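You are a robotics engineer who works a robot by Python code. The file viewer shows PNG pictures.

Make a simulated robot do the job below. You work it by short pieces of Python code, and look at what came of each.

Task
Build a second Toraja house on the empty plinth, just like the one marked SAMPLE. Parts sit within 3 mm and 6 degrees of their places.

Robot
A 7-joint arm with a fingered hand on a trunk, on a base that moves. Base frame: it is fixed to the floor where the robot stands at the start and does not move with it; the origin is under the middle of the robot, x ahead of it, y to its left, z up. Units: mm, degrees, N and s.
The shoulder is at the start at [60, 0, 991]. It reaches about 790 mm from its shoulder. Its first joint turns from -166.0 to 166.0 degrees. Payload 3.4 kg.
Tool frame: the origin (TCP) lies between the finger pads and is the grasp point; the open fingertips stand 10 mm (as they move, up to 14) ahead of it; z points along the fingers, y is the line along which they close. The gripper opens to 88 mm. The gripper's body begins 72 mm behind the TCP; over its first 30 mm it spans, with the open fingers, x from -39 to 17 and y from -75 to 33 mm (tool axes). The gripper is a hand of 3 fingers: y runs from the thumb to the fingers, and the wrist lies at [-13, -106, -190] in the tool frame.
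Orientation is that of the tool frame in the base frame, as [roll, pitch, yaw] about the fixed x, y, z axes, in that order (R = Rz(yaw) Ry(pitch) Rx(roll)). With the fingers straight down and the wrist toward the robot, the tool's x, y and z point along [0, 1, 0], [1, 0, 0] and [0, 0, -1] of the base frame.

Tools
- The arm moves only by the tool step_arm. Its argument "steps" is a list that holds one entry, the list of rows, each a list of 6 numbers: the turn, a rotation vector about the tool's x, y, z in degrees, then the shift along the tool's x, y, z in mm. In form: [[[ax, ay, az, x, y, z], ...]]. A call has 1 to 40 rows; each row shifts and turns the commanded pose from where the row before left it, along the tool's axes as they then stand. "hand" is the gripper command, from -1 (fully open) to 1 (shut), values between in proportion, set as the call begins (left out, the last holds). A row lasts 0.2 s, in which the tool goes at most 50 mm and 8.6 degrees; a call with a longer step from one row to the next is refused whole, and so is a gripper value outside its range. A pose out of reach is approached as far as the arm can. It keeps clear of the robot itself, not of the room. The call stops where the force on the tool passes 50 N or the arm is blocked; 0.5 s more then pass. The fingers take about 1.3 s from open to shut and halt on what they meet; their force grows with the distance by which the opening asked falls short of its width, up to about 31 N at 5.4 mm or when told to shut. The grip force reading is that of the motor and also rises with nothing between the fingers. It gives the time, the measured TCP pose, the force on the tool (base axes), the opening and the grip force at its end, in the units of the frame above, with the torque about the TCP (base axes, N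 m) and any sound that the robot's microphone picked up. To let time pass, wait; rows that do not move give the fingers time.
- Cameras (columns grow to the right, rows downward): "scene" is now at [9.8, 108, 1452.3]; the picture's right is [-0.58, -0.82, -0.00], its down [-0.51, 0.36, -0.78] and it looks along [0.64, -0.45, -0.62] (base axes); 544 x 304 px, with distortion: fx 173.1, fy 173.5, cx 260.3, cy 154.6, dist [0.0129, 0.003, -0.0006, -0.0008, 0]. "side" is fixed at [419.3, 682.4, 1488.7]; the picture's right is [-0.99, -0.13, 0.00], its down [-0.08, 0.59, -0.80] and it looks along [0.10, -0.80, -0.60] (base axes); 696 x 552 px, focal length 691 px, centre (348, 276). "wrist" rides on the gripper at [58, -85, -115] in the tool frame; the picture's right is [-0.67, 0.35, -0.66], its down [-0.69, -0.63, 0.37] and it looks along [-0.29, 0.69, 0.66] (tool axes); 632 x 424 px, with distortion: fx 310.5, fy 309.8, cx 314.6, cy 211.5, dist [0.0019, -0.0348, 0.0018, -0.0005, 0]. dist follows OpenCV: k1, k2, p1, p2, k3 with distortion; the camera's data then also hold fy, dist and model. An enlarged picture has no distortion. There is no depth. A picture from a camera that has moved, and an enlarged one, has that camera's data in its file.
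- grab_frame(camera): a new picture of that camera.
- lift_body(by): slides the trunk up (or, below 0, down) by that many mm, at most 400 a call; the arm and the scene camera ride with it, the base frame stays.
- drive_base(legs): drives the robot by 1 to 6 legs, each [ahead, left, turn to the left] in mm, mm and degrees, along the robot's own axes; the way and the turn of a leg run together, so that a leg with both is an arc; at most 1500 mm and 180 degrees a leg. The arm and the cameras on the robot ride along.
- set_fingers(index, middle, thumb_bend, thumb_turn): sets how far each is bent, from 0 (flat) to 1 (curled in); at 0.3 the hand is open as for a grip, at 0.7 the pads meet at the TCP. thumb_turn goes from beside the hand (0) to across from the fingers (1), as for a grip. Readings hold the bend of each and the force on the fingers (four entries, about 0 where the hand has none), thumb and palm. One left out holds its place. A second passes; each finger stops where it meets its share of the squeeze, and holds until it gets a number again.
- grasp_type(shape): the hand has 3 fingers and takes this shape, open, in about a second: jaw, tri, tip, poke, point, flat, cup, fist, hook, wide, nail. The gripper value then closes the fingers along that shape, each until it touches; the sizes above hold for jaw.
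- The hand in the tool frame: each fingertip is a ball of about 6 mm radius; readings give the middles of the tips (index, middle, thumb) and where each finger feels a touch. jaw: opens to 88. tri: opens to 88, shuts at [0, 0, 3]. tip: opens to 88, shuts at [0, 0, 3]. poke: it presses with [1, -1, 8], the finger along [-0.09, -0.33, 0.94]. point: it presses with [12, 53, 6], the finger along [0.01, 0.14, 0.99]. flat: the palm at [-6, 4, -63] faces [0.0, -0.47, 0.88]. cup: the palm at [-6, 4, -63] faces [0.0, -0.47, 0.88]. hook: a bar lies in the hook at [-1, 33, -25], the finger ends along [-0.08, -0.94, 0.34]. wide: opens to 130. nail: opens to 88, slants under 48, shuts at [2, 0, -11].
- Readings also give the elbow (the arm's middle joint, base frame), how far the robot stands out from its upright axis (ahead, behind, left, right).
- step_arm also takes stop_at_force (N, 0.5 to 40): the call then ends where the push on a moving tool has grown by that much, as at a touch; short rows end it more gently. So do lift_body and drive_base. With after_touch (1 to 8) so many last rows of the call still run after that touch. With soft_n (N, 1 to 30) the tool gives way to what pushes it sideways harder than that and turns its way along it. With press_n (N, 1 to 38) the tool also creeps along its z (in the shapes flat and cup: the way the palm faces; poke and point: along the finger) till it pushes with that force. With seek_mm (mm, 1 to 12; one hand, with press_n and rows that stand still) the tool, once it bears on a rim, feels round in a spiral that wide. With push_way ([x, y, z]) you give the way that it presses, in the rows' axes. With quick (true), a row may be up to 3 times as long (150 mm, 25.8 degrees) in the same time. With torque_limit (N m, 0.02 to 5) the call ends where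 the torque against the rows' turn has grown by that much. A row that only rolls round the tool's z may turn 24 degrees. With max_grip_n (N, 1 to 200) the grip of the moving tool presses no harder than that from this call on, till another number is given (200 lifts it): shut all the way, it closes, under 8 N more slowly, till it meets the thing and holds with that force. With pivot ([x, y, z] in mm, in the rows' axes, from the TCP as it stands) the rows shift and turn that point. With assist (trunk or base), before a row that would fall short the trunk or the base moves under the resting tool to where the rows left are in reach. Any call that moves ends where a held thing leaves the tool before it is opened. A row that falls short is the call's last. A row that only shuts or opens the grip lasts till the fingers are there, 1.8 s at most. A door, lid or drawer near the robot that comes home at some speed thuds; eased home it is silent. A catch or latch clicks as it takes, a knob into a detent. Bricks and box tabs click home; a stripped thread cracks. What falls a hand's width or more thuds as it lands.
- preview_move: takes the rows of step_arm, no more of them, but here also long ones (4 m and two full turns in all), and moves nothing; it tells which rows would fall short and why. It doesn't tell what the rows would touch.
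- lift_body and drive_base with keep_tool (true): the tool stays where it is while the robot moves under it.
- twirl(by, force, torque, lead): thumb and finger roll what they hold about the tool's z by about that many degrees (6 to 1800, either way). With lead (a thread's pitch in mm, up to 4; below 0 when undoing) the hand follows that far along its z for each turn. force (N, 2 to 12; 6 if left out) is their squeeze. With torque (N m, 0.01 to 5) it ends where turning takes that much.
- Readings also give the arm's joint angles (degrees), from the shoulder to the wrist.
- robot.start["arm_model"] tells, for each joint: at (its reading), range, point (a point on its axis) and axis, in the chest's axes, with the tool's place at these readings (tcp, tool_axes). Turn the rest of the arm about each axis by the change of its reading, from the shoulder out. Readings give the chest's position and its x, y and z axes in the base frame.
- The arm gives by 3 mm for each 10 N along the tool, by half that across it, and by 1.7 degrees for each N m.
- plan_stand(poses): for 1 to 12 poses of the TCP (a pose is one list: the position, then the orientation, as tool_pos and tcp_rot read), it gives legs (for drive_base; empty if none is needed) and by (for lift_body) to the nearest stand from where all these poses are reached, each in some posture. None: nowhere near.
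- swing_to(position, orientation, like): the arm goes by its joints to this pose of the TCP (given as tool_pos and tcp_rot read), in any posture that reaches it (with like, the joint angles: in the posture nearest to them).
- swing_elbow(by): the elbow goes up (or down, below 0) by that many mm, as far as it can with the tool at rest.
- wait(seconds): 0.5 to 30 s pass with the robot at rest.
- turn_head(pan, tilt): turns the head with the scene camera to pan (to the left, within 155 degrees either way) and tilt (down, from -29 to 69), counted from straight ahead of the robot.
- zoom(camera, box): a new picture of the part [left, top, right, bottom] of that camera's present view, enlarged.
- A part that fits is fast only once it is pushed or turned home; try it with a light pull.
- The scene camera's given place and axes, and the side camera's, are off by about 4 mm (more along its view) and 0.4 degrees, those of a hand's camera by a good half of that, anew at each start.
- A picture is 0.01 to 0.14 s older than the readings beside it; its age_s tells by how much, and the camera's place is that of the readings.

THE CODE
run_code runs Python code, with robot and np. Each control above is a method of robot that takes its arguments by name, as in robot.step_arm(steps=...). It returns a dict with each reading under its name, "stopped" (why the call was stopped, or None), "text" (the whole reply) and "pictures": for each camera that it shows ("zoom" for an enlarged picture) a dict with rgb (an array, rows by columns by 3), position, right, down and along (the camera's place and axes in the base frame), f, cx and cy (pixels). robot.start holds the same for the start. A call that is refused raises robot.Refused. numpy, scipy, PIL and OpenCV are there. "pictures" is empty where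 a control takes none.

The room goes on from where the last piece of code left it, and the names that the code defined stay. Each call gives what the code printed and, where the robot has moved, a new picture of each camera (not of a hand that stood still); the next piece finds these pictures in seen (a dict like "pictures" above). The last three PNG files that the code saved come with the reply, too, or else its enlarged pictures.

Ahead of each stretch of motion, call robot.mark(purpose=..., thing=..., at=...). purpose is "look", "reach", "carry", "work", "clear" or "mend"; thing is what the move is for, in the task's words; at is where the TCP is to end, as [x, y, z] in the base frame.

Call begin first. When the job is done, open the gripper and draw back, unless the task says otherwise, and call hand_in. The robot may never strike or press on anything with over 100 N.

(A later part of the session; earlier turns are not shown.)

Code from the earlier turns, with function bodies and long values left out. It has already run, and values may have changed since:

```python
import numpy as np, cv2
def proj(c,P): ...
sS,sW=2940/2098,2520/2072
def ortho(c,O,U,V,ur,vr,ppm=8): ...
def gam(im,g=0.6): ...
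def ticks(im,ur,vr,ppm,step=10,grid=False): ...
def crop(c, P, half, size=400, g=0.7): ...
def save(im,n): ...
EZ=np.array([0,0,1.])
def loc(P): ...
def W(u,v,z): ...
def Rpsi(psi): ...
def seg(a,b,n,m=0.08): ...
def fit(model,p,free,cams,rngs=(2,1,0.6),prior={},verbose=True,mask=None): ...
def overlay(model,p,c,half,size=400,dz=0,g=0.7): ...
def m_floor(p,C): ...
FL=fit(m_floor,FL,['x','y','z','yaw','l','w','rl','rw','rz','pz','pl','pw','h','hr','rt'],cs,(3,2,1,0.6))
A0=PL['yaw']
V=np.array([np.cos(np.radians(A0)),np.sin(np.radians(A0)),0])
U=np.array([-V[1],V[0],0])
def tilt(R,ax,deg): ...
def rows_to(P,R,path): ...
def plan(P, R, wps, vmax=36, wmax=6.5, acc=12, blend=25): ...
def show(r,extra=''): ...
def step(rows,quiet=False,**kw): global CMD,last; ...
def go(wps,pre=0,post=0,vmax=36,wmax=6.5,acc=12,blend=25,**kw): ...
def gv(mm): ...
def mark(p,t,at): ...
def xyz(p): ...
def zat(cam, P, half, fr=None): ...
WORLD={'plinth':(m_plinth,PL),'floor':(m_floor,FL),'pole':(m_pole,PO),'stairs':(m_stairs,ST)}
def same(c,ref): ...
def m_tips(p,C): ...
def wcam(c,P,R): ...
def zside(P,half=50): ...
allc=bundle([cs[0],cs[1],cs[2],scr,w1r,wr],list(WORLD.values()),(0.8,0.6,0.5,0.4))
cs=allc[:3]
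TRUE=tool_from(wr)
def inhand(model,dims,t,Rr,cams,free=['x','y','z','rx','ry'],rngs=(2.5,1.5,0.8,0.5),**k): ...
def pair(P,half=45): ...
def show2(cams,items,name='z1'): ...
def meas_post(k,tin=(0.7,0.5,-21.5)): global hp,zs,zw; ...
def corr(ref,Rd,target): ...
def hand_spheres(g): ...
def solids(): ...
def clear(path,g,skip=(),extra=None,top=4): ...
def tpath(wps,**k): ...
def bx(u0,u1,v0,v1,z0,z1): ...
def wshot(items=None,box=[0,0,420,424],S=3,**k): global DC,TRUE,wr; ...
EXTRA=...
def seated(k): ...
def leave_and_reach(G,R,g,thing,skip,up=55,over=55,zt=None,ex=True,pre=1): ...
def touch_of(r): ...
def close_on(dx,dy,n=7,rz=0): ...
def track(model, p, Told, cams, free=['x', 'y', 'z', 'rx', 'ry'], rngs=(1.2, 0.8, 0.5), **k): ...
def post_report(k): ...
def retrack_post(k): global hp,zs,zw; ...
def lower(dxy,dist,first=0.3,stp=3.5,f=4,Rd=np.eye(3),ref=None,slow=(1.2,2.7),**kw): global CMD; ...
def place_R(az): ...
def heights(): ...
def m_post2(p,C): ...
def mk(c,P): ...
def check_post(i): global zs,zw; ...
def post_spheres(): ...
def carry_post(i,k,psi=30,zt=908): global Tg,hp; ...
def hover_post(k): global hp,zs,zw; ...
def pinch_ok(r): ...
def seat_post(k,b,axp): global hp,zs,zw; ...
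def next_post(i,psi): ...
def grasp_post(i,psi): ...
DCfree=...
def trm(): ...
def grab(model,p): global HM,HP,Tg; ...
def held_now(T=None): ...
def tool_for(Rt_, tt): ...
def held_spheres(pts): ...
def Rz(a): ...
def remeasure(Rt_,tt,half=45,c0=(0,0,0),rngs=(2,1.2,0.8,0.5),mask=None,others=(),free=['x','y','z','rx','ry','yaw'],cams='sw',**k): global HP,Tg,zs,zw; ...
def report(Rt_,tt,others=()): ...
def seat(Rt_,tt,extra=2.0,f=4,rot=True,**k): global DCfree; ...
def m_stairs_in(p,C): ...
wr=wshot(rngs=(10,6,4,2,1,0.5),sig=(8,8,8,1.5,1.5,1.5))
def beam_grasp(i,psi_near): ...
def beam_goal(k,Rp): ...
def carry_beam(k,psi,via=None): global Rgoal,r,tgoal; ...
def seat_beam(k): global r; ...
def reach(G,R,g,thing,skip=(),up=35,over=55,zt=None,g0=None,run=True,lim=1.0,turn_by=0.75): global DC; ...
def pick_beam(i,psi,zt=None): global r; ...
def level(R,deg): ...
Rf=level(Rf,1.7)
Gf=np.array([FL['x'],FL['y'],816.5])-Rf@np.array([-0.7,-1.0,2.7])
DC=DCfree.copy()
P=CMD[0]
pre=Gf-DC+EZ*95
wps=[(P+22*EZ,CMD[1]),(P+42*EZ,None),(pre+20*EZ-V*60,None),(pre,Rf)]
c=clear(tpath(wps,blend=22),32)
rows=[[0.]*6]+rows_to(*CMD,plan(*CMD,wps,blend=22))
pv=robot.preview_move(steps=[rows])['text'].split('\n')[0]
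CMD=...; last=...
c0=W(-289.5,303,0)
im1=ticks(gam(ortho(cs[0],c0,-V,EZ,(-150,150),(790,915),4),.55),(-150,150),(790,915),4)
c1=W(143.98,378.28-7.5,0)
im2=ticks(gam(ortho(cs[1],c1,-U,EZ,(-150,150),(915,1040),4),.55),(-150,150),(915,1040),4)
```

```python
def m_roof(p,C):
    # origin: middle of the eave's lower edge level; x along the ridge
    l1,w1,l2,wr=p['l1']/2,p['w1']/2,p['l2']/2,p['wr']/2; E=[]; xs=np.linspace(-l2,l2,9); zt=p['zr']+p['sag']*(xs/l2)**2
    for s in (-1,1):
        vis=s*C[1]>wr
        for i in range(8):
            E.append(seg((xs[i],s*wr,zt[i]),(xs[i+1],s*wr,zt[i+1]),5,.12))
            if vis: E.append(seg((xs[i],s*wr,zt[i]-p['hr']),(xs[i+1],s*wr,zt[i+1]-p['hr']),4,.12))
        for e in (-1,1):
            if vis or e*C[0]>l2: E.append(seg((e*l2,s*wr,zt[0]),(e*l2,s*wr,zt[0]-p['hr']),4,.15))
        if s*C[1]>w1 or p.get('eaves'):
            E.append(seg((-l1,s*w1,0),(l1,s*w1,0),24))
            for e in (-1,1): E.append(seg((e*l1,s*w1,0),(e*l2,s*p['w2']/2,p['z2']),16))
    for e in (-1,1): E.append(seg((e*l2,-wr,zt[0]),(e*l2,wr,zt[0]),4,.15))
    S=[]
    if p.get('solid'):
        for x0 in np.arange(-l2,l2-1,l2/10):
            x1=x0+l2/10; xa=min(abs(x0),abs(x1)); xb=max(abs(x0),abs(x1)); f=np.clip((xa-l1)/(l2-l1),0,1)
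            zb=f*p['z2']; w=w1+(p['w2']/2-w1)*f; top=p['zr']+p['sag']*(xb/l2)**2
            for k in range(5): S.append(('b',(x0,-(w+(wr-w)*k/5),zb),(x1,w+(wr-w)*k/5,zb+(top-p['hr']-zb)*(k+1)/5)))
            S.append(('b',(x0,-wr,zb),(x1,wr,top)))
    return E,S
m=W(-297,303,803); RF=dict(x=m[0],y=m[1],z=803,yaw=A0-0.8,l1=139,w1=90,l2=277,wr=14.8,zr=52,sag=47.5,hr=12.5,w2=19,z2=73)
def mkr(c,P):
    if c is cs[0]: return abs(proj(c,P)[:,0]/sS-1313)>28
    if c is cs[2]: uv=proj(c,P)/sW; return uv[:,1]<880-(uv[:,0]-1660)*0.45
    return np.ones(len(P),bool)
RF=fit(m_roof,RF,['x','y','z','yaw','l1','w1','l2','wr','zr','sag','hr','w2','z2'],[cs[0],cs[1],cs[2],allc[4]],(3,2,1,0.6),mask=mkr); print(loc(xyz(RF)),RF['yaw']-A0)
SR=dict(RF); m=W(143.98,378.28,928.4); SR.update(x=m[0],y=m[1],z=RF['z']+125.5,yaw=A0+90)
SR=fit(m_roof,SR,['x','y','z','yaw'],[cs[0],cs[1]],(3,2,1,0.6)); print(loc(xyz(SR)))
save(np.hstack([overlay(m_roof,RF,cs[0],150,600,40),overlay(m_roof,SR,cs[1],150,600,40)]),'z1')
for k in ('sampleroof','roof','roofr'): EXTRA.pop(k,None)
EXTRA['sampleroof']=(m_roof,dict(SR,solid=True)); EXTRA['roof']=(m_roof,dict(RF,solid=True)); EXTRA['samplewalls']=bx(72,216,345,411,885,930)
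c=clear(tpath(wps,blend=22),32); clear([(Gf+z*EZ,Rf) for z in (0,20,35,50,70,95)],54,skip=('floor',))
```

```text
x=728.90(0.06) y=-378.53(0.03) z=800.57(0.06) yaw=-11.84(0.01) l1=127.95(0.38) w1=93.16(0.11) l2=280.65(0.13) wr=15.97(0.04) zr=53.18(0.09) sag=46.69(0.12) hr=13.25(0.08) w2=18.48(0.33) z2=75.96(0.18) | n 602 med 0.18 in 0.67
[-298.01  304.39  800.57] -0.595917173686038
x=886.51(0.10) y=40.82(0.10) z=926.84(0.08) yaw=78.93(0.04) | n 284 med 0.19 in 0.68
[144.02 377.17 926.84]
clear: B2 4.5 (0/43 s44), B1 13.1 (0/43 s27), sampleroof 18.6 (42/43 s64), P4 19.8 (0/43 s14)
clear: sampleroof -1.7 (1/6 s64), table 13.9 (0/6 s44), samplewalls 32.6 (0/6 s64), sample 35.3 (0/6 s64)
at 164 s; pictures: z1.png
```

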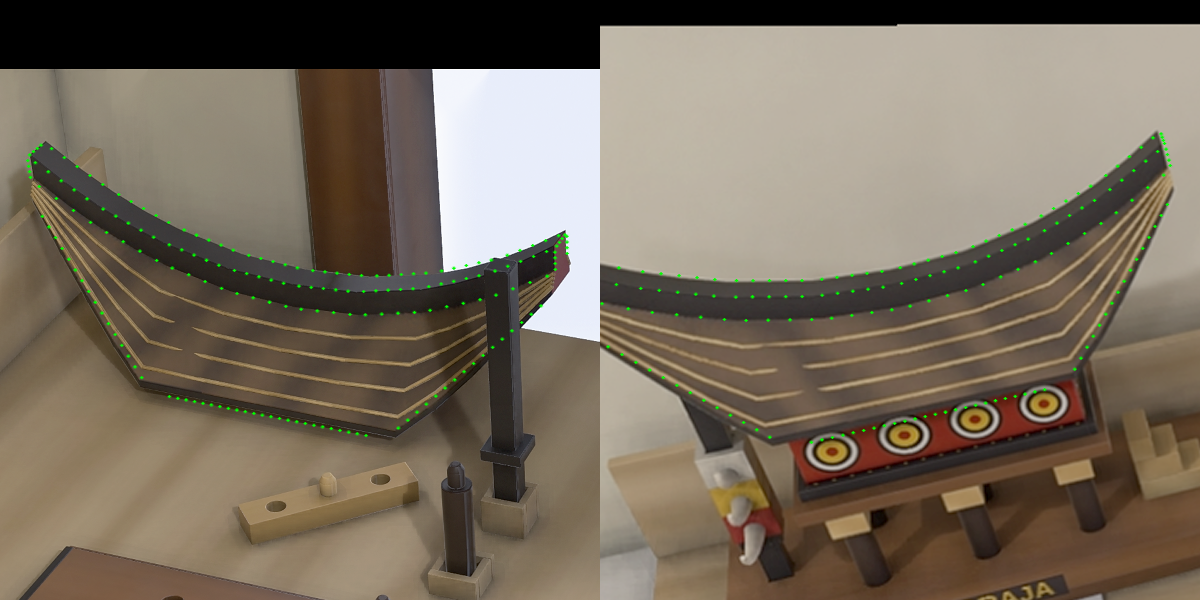

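```python
Rf0=Rf
Rf=[R_ for R_ in (tilt(Rf0,1,6),tilt(Rf0,1,-6)) if R_[:,2]@V>0][0]
Gf=np.array([FL['x'],FL['y'],816.5])-5*V-Rf@np.array([-0.7,-1.0,2.7])
for t in ([4.8,28.3,3.8],[-9,28.1,3.1],[0.5,-28.8,1.8]): print(loc(Gf+Rf@np.array(t)))
c2=clear([(Gf+z*EZ,Rf) for z in (0,10,20,35,50,70,95)],54,skip=('floor',))
pre=Gf-DC+EZ*95
wps=[(P+22*EZ,CMD[1]),(P+42*EZ,None),(pre+20*EZ-V*60,None),(pre,Rf)]
c=clear(tpath(wps,blend=22),32)
rows=[[0.]*6]+rows_to(*CMD,plan(*CMD,wps,blend=22))
if c>2 and c2>8:
    mark('reach','floor',Gf-DC)
    r=step(rows,hand=gv(34)); print(r['joint angles'])
    r=robot.lift_body(by=-75); last=r; show(r); print(r['joint angles'],r['chest position'])
    CMD=(CMD[0]-75*EZ,CMD[1])
    wshot(rngs=(6,4,2,1,0.5))
    zs,zw=pair(xyz(FL),70); show2([zs,zw],[(m_floor,FL),(m_tips,trm())])
```

```text
[-107.98  266.8   816.85]
[-107.74  253.    816.1 ]
[-50.84 262.56 816.7 ]
clear: table 14.0 (0/7 s44), sampleroof 15.5 (2/7 s64), yellowhorn 41.1 (0/7 s39), samplewalls 41.5 (0/7 s64)
clear: B2 4.5 (0/43 s44), B1 13.1 (0/43 s27), P4 19.8 (0/43 s14), P5 22.0 (0/43 s44)
t 168.9 pos [731.4, -156.6, 910.3] loc [-79.86 263.55 910.3 ] rot [178.4, -6.0, -11.0] F [-0.3, -0.3, 0.8] gap 32.4 grip 0.1 stop: None err [0.8  1.77 0.02] [ 0.11 -0.02  0.33]
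   > joints allow a turn about the tool's z of: [10.0, -160.0]
[-24.9, 62.5, -58.3, 51.0, 12.0, 71.6, 82.7]
t 170.3 pos [732.5, -155.6, 836.2] loc [-78.67 264.43 836.2 ] rot [178.4, -6.1, -11.0] F [-1.2, -0.3, -0.4] gap 32.4 grip 0.0 stop: None 
[-25.0, 62.9, -59.2, 50.7, 13.0, 71.7, 82.3] [136.0, 67.9, 916.1]
cam d [ 0.17  1.57 -0.62  0.2   0.1  -0.01] sd [0.2  0.17 0.07 0.05 0.06 0.02] n 289 med 0.08 in 0.90
true loc [-78.71 260.86 839.42] -reading [-3.51  0.66  3.22] -cmd [-1.61  3.43  4.14] rot-cmd [-0.12 -0.08  0.41]
at 170 s; pictures: scene, wrist, side, z1.png
```

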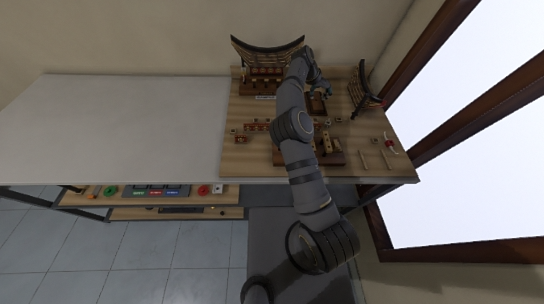

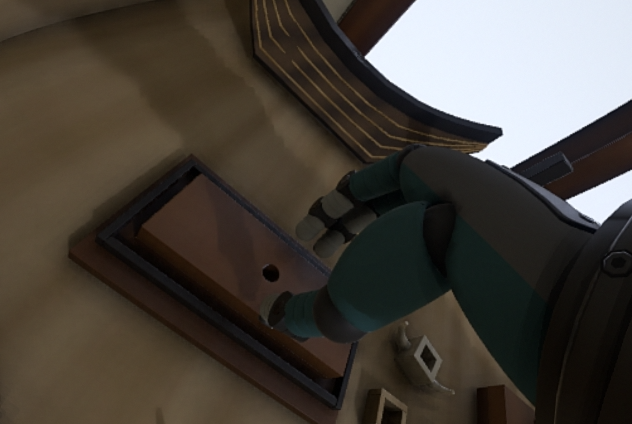

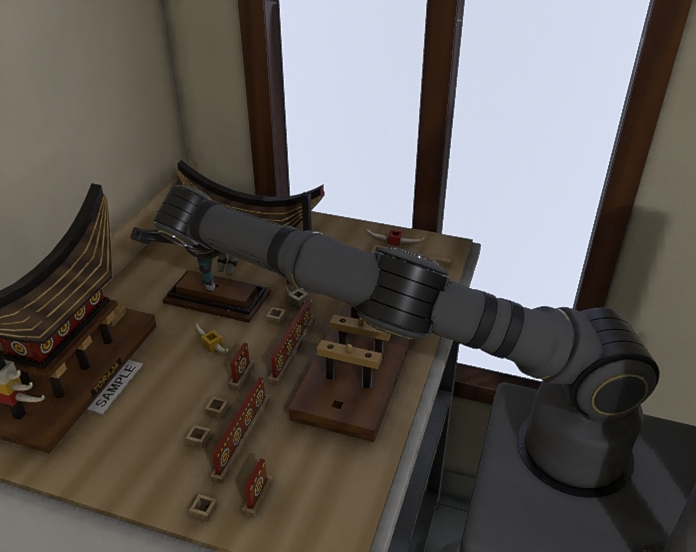

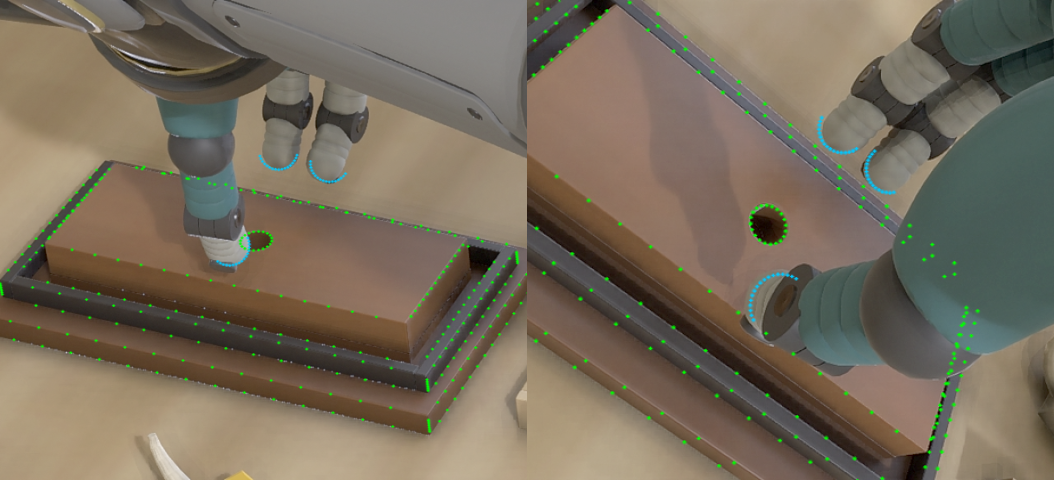

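```python
print(last['elbow'],loc(np.array(last['elbow'])))
tgt=Gf-DC-0.3*EZ
r=go([(tgt,Rf)],pre=1,vmax=7,acc=4,hand=gv(54),stop_at_force=3); print(r['fingertips'],r['finger forces'])
wshot()
def tipsloc(): return [loc(TRUE[0]+TRUE[1]@np.array(t)) for t in last['fingertips']]
print(tipsloc())
zs,zw=pair(xyz(FL),45); show2([zs,zw],[(m_floor,FL),(m_tips,trm())])
```

```text
[433.9, 84.2, 1017.3] [  98.28  -75.21 1017.3 ]
t 172.5 pos [731.2, -157.2, 816.0] loc [-80.49 263.47 816.  ] rot [178.5, -6.1, -11.0] F [0.2, 0.3, 1.7] gap 53.9 grip 0.0 stop: None err [-0.11  2.2   1.16] [ 0.18 -0.14  0.34]
   > touch: [-, -, [-0.5, -33.4, 8.4]]
   > joints allow a turn about the tool's z of: [10.0, -160.0]
[[4.4, 31.6, 3.7], [-10.5, 32.9, 3.6], [0.6, -34.1, 3.6]] [0.0, 0.0, 0.1, 0.0, 1.7, 0.0]
cam d [ 0.02  0.73  0.19  0.24  0.26 -0.01] sd [0.3  0.18 0.06 0.07 0.1  0.03] n 233 med 0.10 in 0.89
true loc [-79.98 261.09 819.13] -reading [-2.23  0.96  3.13] -cmd [-2.34  3.16  4.29] rot-cmd [-0.14  0.01  0.37]
[array([-111.65,  265.92,  816.93]), array([-113.03,  251.1 ,  815.51]), array([-46.01, 262.  , 814.53])]
at 173 s; pictures: scene, wrist, side, z1.png
```

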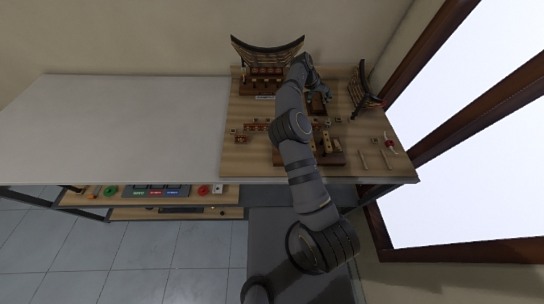

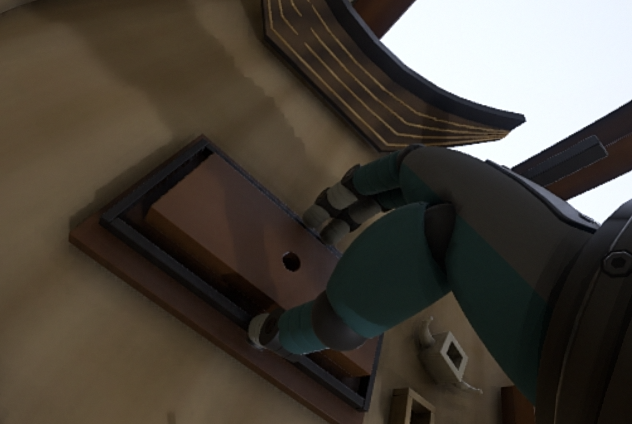

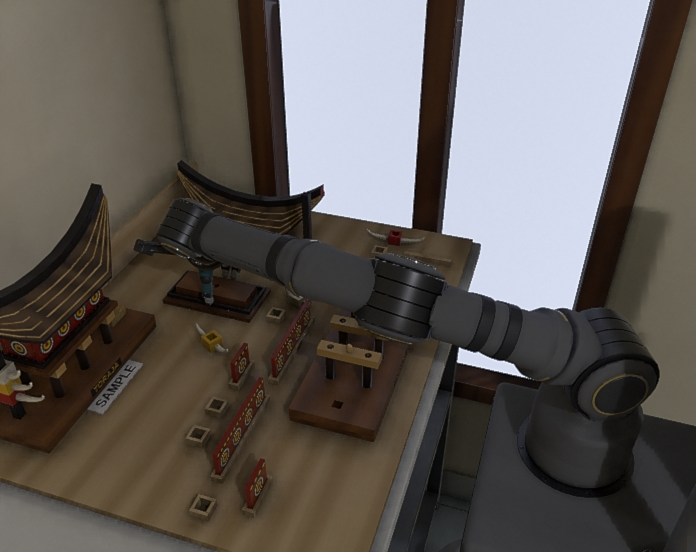

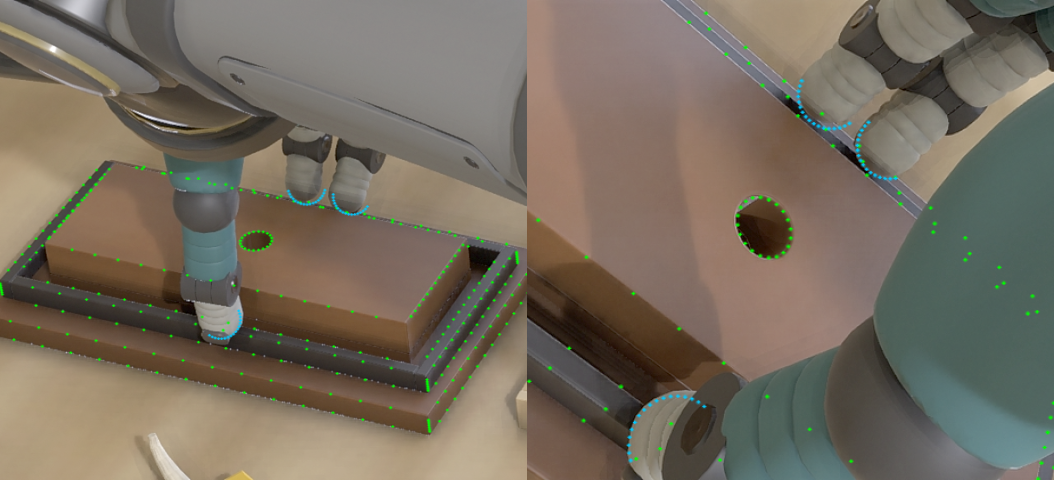

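```python
r=step([[0.]*6],hand=1.0,max_grip_n=16); print(r['fingertips'],r['finger forces'])
FLs=WORLD.pop('floor')
TRUE=(TRUE[0]+0,TRUE[1]); print(tipsloc(),[None if t is None else loc(TRUE[0]+TRUE[1]@np.array(t)) for t in touch_of(r)])
zs=zside(xyz(FL),70); zw=same(zat('wrist',xyz(FL),60),wr)
FL2=fit(m_floor,FL,['x','y','yaw'],[zs],(2,1,0.6))
show2([zs,zw],[(m_floor,FL2),(m_tips,trm())])
```

```text
t 173.6 pos [731.3, -157.1, 816.1] loc [-80.37 263.55 816.1 ] rot [178.5, -6.0, -11.1] F [0.6, 0.4, 1.5] gap 46.2 grip 15.8 stop: None err [-0.01  2.3   1.26] [ 0.2  -0.04  0.24]
   > mean force: [0.11, 0.26, 1.84]
   > touch: [[4.8, 20.7, 3.5], [-12.3, 32.9, 10.3], [-4.6, -33.2, 9.4]]
   > joints allow a turn about the tool's z of: [10.0, -160.0]
[[4.5, 25.3, 3.3], [-9.1, 32.2, 3.2], [-0.2, -32.0, 3.6]] [7.6, 4.4, 0.1, 0.0, 13.4, 0.0]
[array([-105.34,  265.97,  817.14]), array([-112.31,  252.44,  816.03]), array([-48.11, 261.21, 814.51])] [array([-100.75,  266.28,  816.82]), array([-113.25,  250.01,  808.66]), array([-47.12, 257.44, 808.25])]
x=734.45(0.02) y=-155.77(0.03) yaw=-11.58(0.03) | n 310 med 0.07 in 0.92
at 174 s; pictures: scene, wrist, side, z1.png
```

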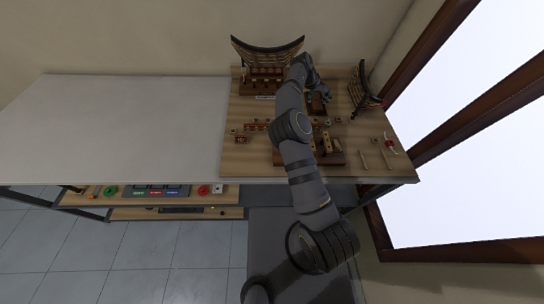

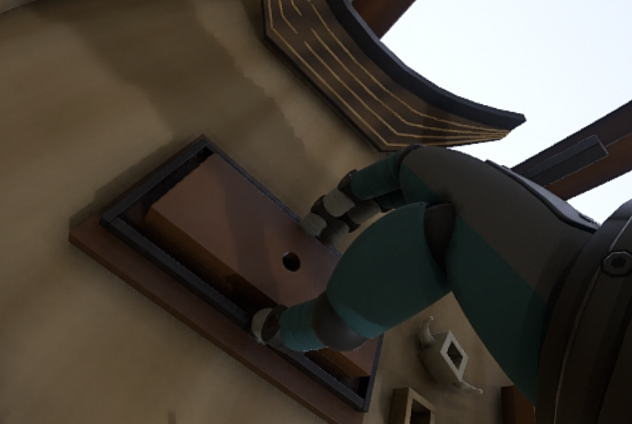

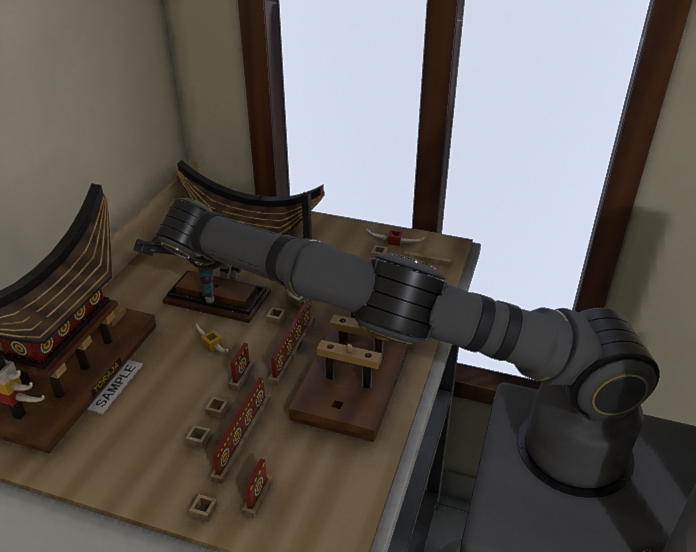

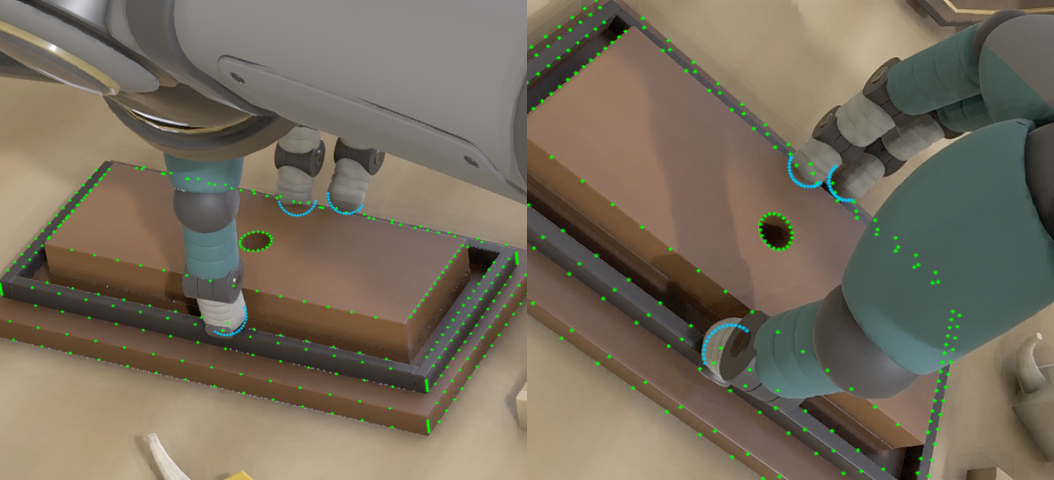

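```python
mark('mend','floor',CMD[0]+1.7*EZ)
Rf2=level(Rpsi(FL['yaw']-90),0.7); Rf2=[R_ for R_ in (tilt(Rf2,1,4),tilt(Rf2,1,-4)) if R_[:,2]@V>0][0]
r=step([[0.]*6]+rows_to(*CMD,[(CMD[0]+1.6*EZ,Rf2)]),hand=gv(53))
r=step([[0.]*6],hand=1.0,max_grip_n=7); print(r['fingertips'],r['finger forces'])
WORLD['floor']=(m_floor,FL2); wshot(); WORLD.pop('floor')
print(tipsloc(),[None if t is None else loc(TRUE[0]+TRUE[1]@np.array(t)) for t in touch_of(r)])
zs,zw=pair(xyz(FL),45); show2([zs,zw],[(m_floor,FL2),(m_tips,trm())])
```

```text
t 175.8 pos [731.8, -157.2, 816.4] loc [-80.37 264.06 816.4 ] rot [179.4, -3.9, -11.2] F [-0.4, -0.5, 0.3] gap 51.9 grip 0.1 stop: None err [ 0.49  2.2  -0.04] [0.12 0.08 0.26]
   > joints allow a turn about the tool's z of: [10.0, -150.0]
t 176.9 pos [731.7, -157.0, 816.7] loc [-80.19 263.92 816.7 ] rot [179.4, -3.9, -11.2] F [0.0, -0.3, 0.0] gap 43.1 grip 7.4 stop: None err [0.39 2.4  0.26] [0.12 0.08 0.26]
   > mean force: [0.21, -0.05, 0.18]
   > touch: [[4.2, 21.4, 2.8], -, [0.4, -23.0, 2.4]]
   > joints allow a turn about the tool's z of: [10.0, -150.0]
[[5.1, 24.9, 3.1], [-9.6, 30.1, 2.7], [-0.1, -27.8, 1.5]] [3.8, 0.0, 0.0, 0.0, 3.9, 0.0]
cam d [-0.16  1.65  0.23  0.66  0.01 -0.44] sd [0.21 0.15 0.06 0.05 0.07 0.02] n 247 med 0.08 in 0.90
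true loc [-80.38 260.94 820.42] -reading [-2.96  0.4   3.72] -cmd [-2.56  2.8   3.98] rot-cmd [-0.23  0.24  0.95]
[array([-105.25,  266.54,  818.09]), array([-110.64,  251.91,  817.6 ]), array([-52.61, 260.6 , 818.45])] [array([-101.76,  265.58,  818.27]), None, array([-57.41, 261.22, 817.67])]
at 177 s; pictures: scene, wrist, side, z1.png
```

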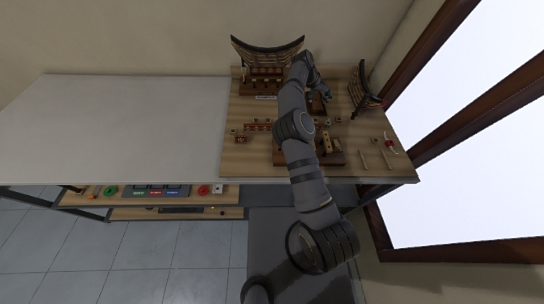

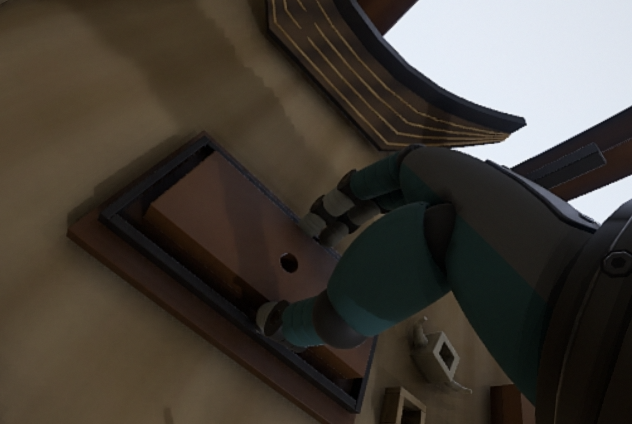

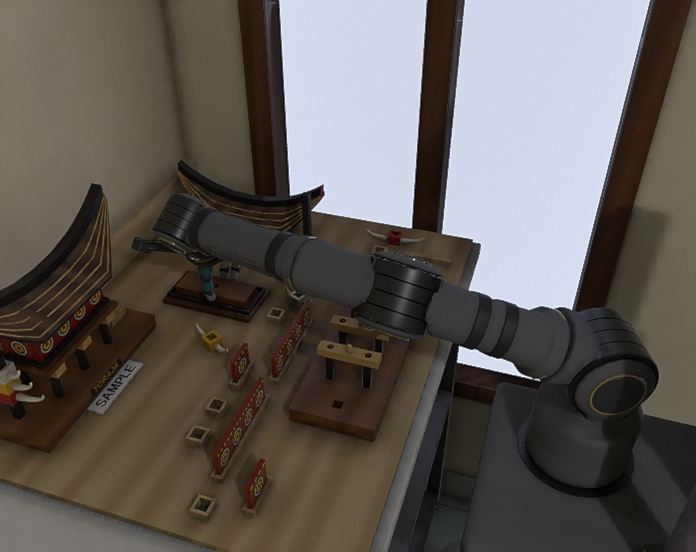

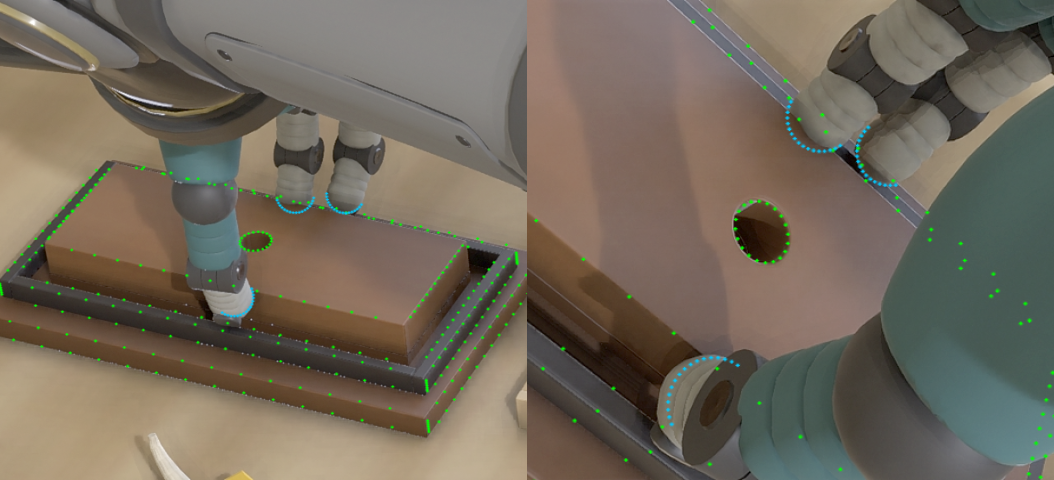

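```python
r=step([[0.]*6]*3,hand=1.0,max_grip_n=9); print(r['fingertips'],r['finger forces'],r['bend'])
print(tipsloc(),[None if t is None else loc(TRUE[0]+TRUE[1]@np.array(t)) for t in touch_of(r)])
```

```text
t 177.6 pos [731.7, -157.5, 816.9] loc [-80.68 264.02 816.9 ] rot [179.4, -3.9, -11.2] F [0.6, -1.4, 1.3] gap 38.6 grip 8.9 stop: None err [0.39 1.9  0.46] [0.12 0.08 0.26]
   > mean force: [0.38, 0.11, 0.42]
   > touch: [[5.9, 21.0, 2.9], [-9.5, 20.6, 3.6], [-1.1, -23.5, 3.4]]
   > joints allow a turn about the tool's z of: [10.0, -150.0]
[[5.1, 24.9, 3.1], [-10.0, 26.2, 3.2], [-0.6, -26.4, 3.4]] [7.5, 1.1, 0.1, 0.0, 8.1, 0.1] [0.53, 0.52, 0.52, 1.0]
[array([-105.25,  266.54,  818.09]), array([-106.75,  251.5 ,  817.01]), array([-54.04, 260.25, 816.54])] [array([-101.34,  267.28,  818.28]), array([-101.16,  251.96,  816.55]), array([-56.95, 259.78, 816.56])]
at 178 s; pictures: scene, wrist, side
```

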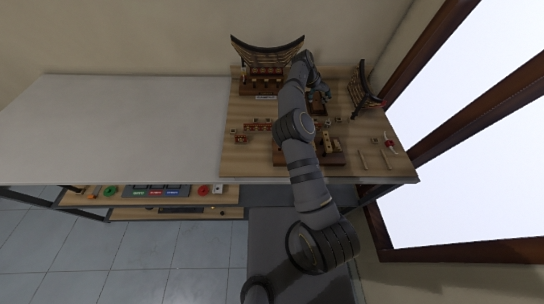

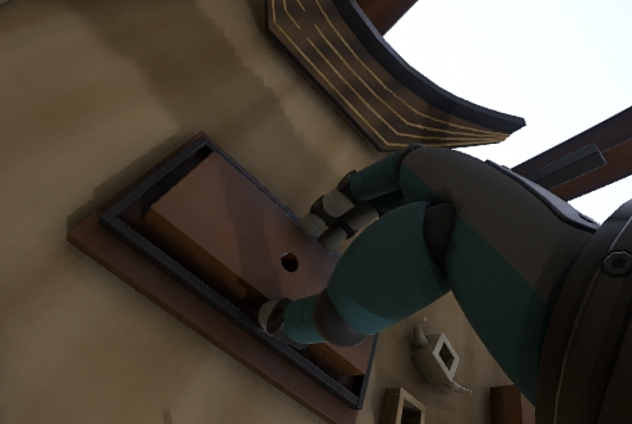

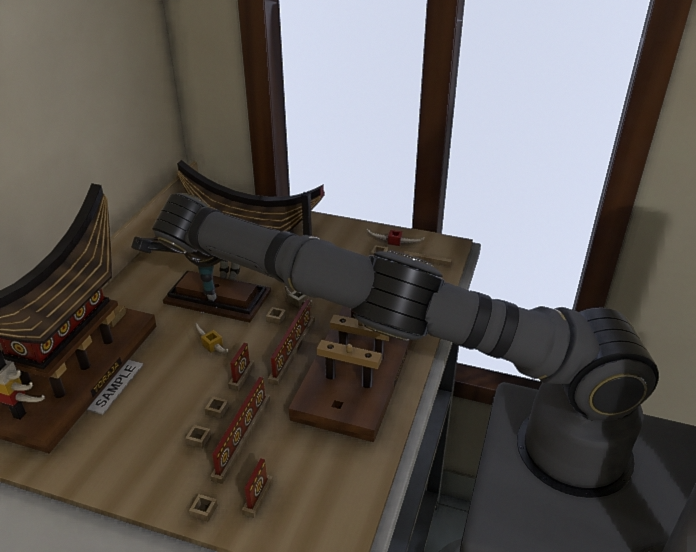

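```python
P=CMD[0]; z0=last['tool_pos'][2]
r=step(rows_to(*CMD,[(P-d*EZ,CMD[1]) for d in (0.2,1.2,2.4,3.6,4.5)]),max_grip_n=3.5,stop_at_force=9); print(r['fingertips'],r['finger forces'])
WORLD['floor']=(m_floor,fit(m_floor,FL2,['x','y','yaw'],[zside(xyz(FL),70)],(1.5,1,0.6))); wshot(); FL2=WORLD.pop('floor')[1]
print(tipsloc(),[None if t is None else loc(TRUE[0]+TRUE[1]@np.array(t)) for t in touch_of(r)])
zs,zw=pair(xyz(FL),35); show2([zs,zw],[(m_floor,FL2),(m_tips,trm())])
```

```text
t 178.9 pos [731.6, -156.9, 816.1] loc [-80.12 263.8  816.1 ] rot [179.4, -4.2, -11.0] F [0.6, -0.5, 7.8] gap 40.4 grip 3.3 stop: None err [0.29 2.5  4.16] [ 0.06 -0.22  0.46]
   > touch: [[5.4, 22.1, 3.1], [-10.6, 21.7, 3.4], [-0.9, -26.2, 6.5]]
   > joints allow a turn about the tool's z of: [10.0, -150.0]
[[5.6, 25.8, 3.8], [-9.3, 26.1, 2.7], [0.0, -26.6, 2.3]] [3.5, 0.5, 0.1, 0.0, 9.8, 0.1]
x=734.08(0.02) y=-156.18(0.03) yaw=-10.92(0.02) | n 310 med 0.07 in 0.90
cam d [ 1.74 -0.76 -3.09  0.12  0.24 -0.04] sd [0.21 0.15 0.06 0.06 0.07 0.02] n 247 med 0.08 in 0.91
true loc [-79.75 260.65 819.85] -reading [-3.02  0.98  3.75] -cmd [-2.73  3.48  7.91] rot-cmd [-0.14 -0.04  0.45]
[array([-105.57,  266.59,  816.83]), array([-105.92,  251.65,  816.88]), array([-53.18, 260.72, 817.17])] [array([-101.86,  266.33,  817.46]), array([-101.54,  250.39,  816.02]), array([-53.64, 260.12, 812.92])]
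at 179 s; pictures: scene, wrist, side, z1.png
```

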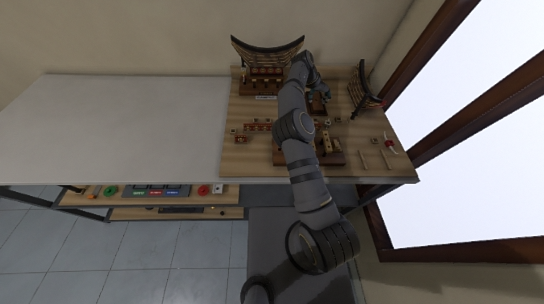

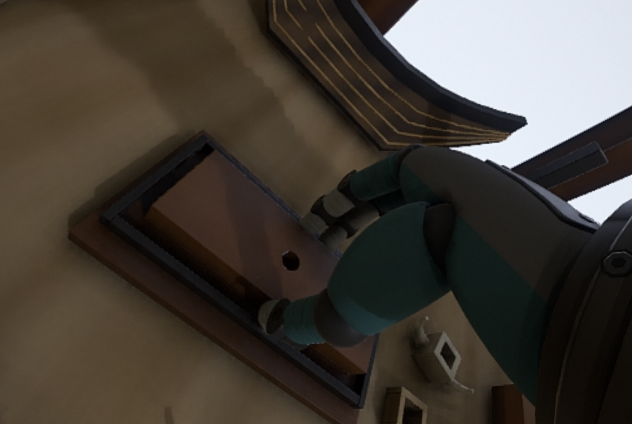

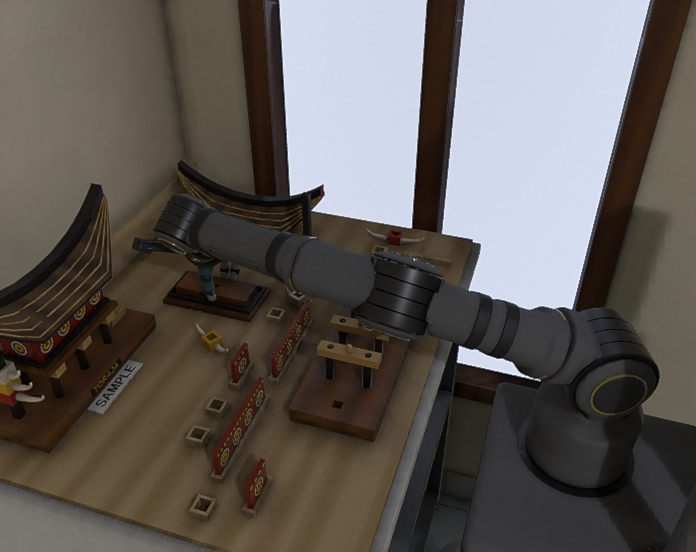

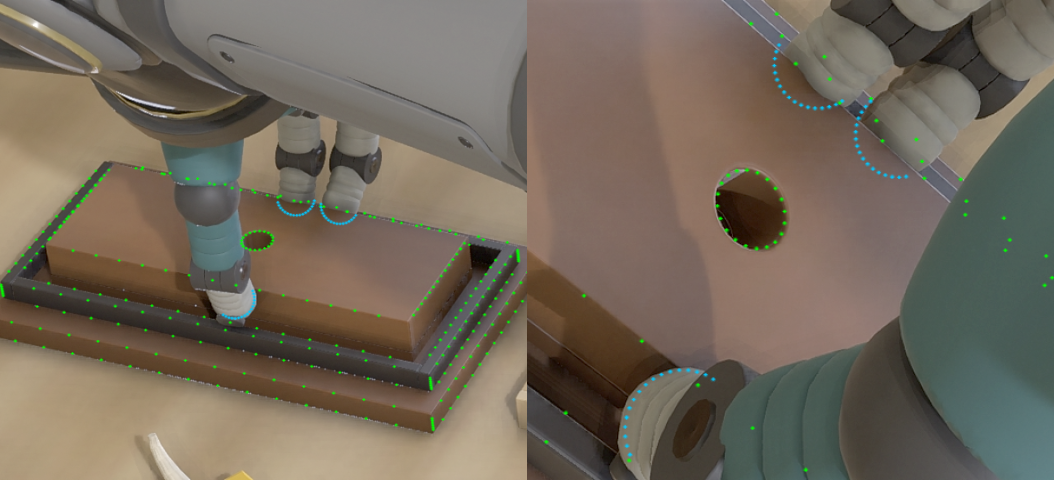

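```python
grab(m_floor,FL2); DC=np.array([-2.5,3.2,4.0])
P=CMD[0]; mark('carry','floor',W(0,0,897))
r=step([[0.]*6]*2+rows_to(*CMD,[(P+d*EZ-V*d*0.15,CMD[1]) for d in (1.5,4,8,14,20,24)]),max_grip_n=13); print(r['fingertips'],r['finger forces'],r['ft_torque'])
TRUE=(CMD[0]+DC,TRUE[1]); Rp,tp=held_now()
zs=zside(tp,70); zw=wcam(zat('wrist',tp,60),*TRUE)
h2=inhand(m_floor,{a:b for a,b in HP.items() if a not in('R0','t0')},tp,Rp,[zw],['x','y','z','rx','ry','yaw'],(2,1,0.6))
show2([zs,zw],[(m_floor,h2)])
```

```text
t 181.1 pos [728.1, -155.9, 836.6] loc [-79.82 260.17 836.6 ] rot [179.4, -4.0, -11.1] F [0.1, 0.1, -1.3] gap 38.4 grip 13.3 stop: None err [0.33 2.8  0.66] [ 0.1  -0.02  0.36]
   > touch: [[5.7, 21.9, 2.9], [-10.2, 22.2, 3.1], [0.0, -21.6, 2.8]]
   > joints allow a turn about the tool's z of: [10.0, -150.0]
[[4.6, 25.1, 2.7], [-10.5, 26.5, 3.0], [-0.7, -25.8, 3.2]] [10.0, 2.0, 0.1, 0.0, 12.1, 0.0] [-0.02, 0.04, 0.02]
x=0.31(0.04) y=0.18(0.03) z=-0.59(0.05) rx=-1.13(0.08) ry=1.84(0.08) yaw=-0.25(0.05) | n 190 med 0.10 in 0.93
at 181 s; pictures: scene, wrist, side, z1.png
```

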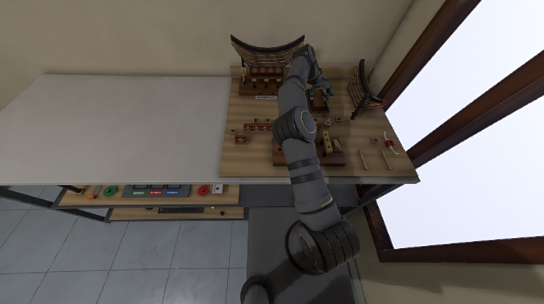

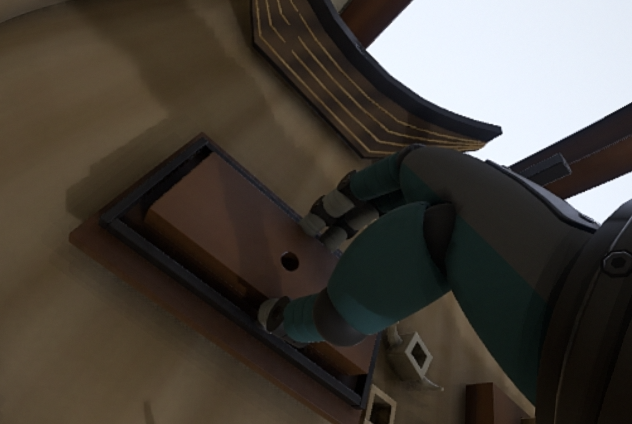

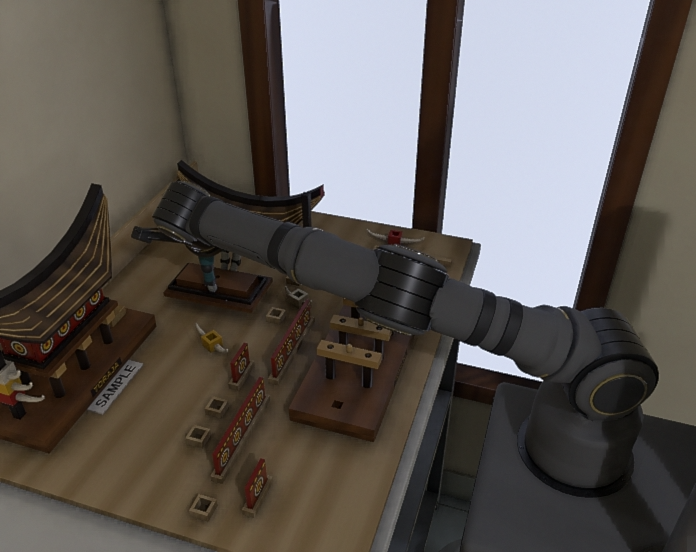

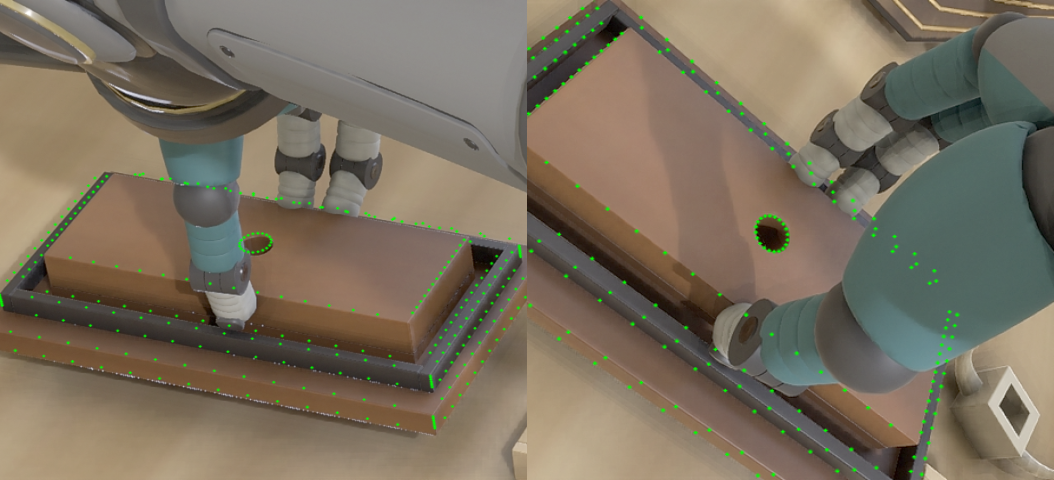

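```python
HP=h2; Tg=TRUE
Rgoal=Rz(A0+90); tgoal=W(0.1,0.3,874.45+23.4)
Pn,Rn=tool_for(Rgoal,tgoal+EZ*15); P=CMD[0]; zt=Pn[2]+12
wps=[(P+25*EZ-V*10,CMD[1]),(np.r_[(P*.75+Pn*.25)[:2],zt-8],None),(np.r_[(P*.5+Pn*.5)[:2],zt],None),(np.r_[(P*.05+Pn*.95)[:2],zt],Rn),(Pn,Rn)]
sp=held_spheres([(x,y,-19.4,4) for x in np.linspace(-72,72,9) for y in (-38,0,38)])
c=clear(tpath(wps,blend=20),42,skip=('table',),extra=sp)
rows=rows_to(*CMD,plan(*CMD,wps,blend=20,vmax=30,wmax=7,acc=8)); pv=robot.preview_move(steps=[rows])['text'].split('\n')[0]; print(len(rows),pv)
if c>3 and 'every row' in pv:
    r=step(rows); print(r['fingertips'],r['joint angles'])
    Rp,tp=remeasure(Rgoal,tgoal,half=75,c0=(0,0,-20),rngs=(3,2,1,0.6),others=[EXTRA['B%d'%k] for k in range(3)])
```

```text
clear: B2 5.0 (38/39 s87), B1 5.1 (38/39 s78), B0 5.2 (38/39 s69), P5 17.8 (38/39 s88)
18 every row is in reach
t 186.1 pos [490.8, -34.0, 910.1] loc [ -6.55   3.66 910.1 ] rot [-179.6, -5.9, 78.6] F [-0.7, 0.3, -0.7] gap 37.8 grip 13.2 stop: None err [-0.37  1.9   0.2 ] [ 0.05 -0.06  0.24]
   > touch: [[4.9, 22.1, 2.5], [-9.9, 21.8, 3.0], [0.2, -21.5, 2.3]]
   > joints allow a turn about the tool's z of: [190.0, -190.0]
[[4.6, 25.1, 2.7], [-10.5, 26.5, 3.0], [-0.7, -25.8, 3.2]] [-57.6, -54.0, -48.5, 136.0, -51.2, 52.4, 33.3]
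true loc [ -5.99   2.97 913.45] -reading [-0.57  0.68  3.35] -cmd [-0.94  2.58  3.55] rot-cmd [ 0.16 -0.13  0.2 ]
x=-0.20(0.03) y=0.04(0.02) z=0.04(0.04) rx=0.32(0.05) ry=-0.01(0.03) yaw=0.14(0.02) | n 465 med 0.13 in 0.82
part-target: u -0.50 v 1.64 z 14.60 | rot about u 0.37 v 0.12 z -0.11 | fingers [9.7, 2.2, 0.0, 0.1, 11.9, 0.0]
at 186 s; pictures: scene, wrist, side, z1.png
```

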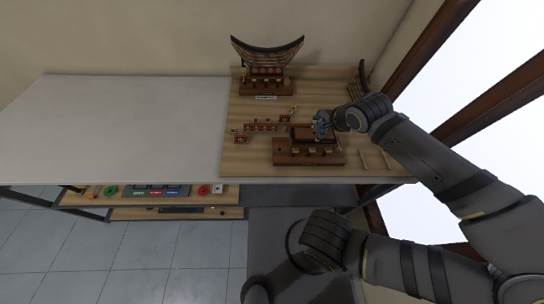

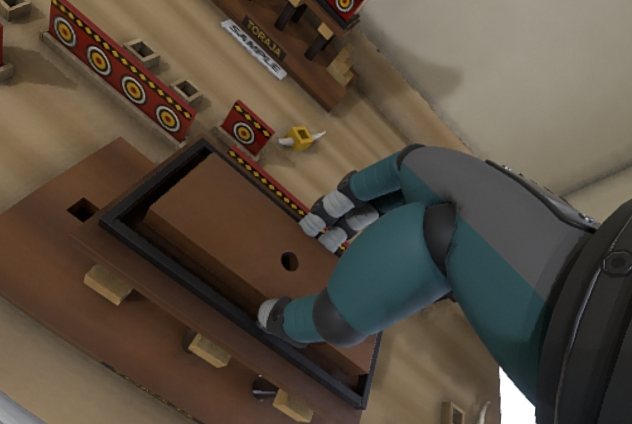

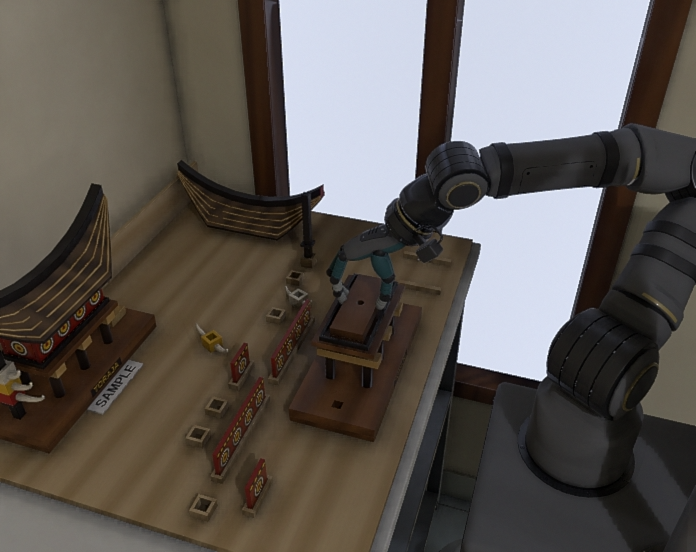

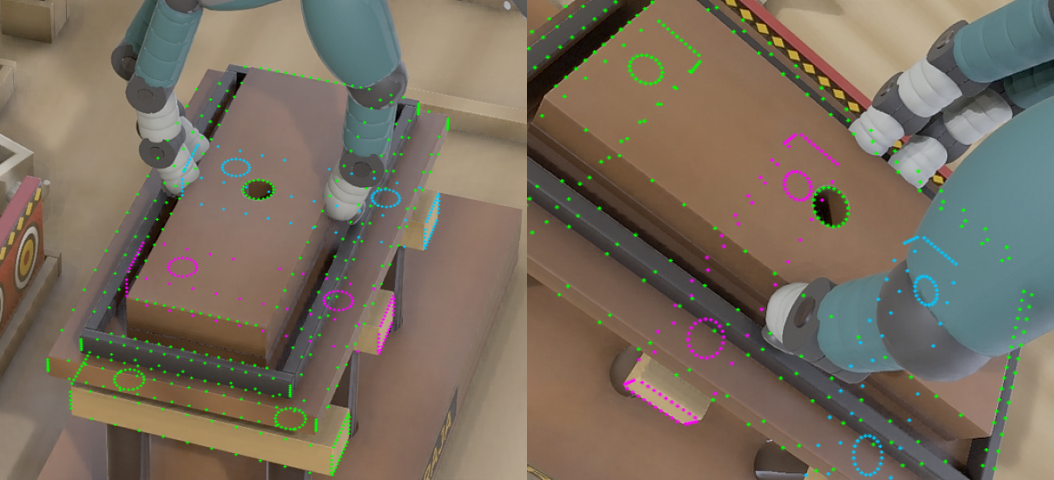

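```python
print(loc(np.array(last['elbow'])),last['stands out'])
r=seat(Rgoal,tgoal,extra=2.0,first=1.0,slow=(2.5,4.5,7),stp=3,f=5)
Rp,tp=remeasure(Rgoal,tgoal,half=75,c0=(0,0,-20))
```

```text
[-157.88 -389.68 1087.1 ] [424.0, 266.0, 272.0, 276.0]
t 188.6 went down 14.7 of 16.60393943427789 F [1.0, -0.6, 0.9] fingers [9.6, 2.1, 0.1, 0.0, 13.2, 0.1] stop: stopped in row 8: the force on the tool changed by as much a []
true loc [ -4.79   1.83 899.51] -reading [-1.04  1.28  4.11] -cmd [-0.31  3.17  4.31] rot-cmd [ 0.24 -0.28  0.1 ]
x=0.19(0.03) y=0.26(0.02) z=0.44(0.03) rx=0.16(0.05) ry=-0.04(0.03) yaw=1.43(0.02) | n 461 med 0.12 in 0.80
part-target: u 0.90 v 0.25 z 1.09 | rot about u 0.02 v 0.14 z 1.33 | fingers [9.6, 2.1, 0.1, 0.0, 13.2, 0.1]
at 189 s; pictures: scene, wrist, side, z1.png
```

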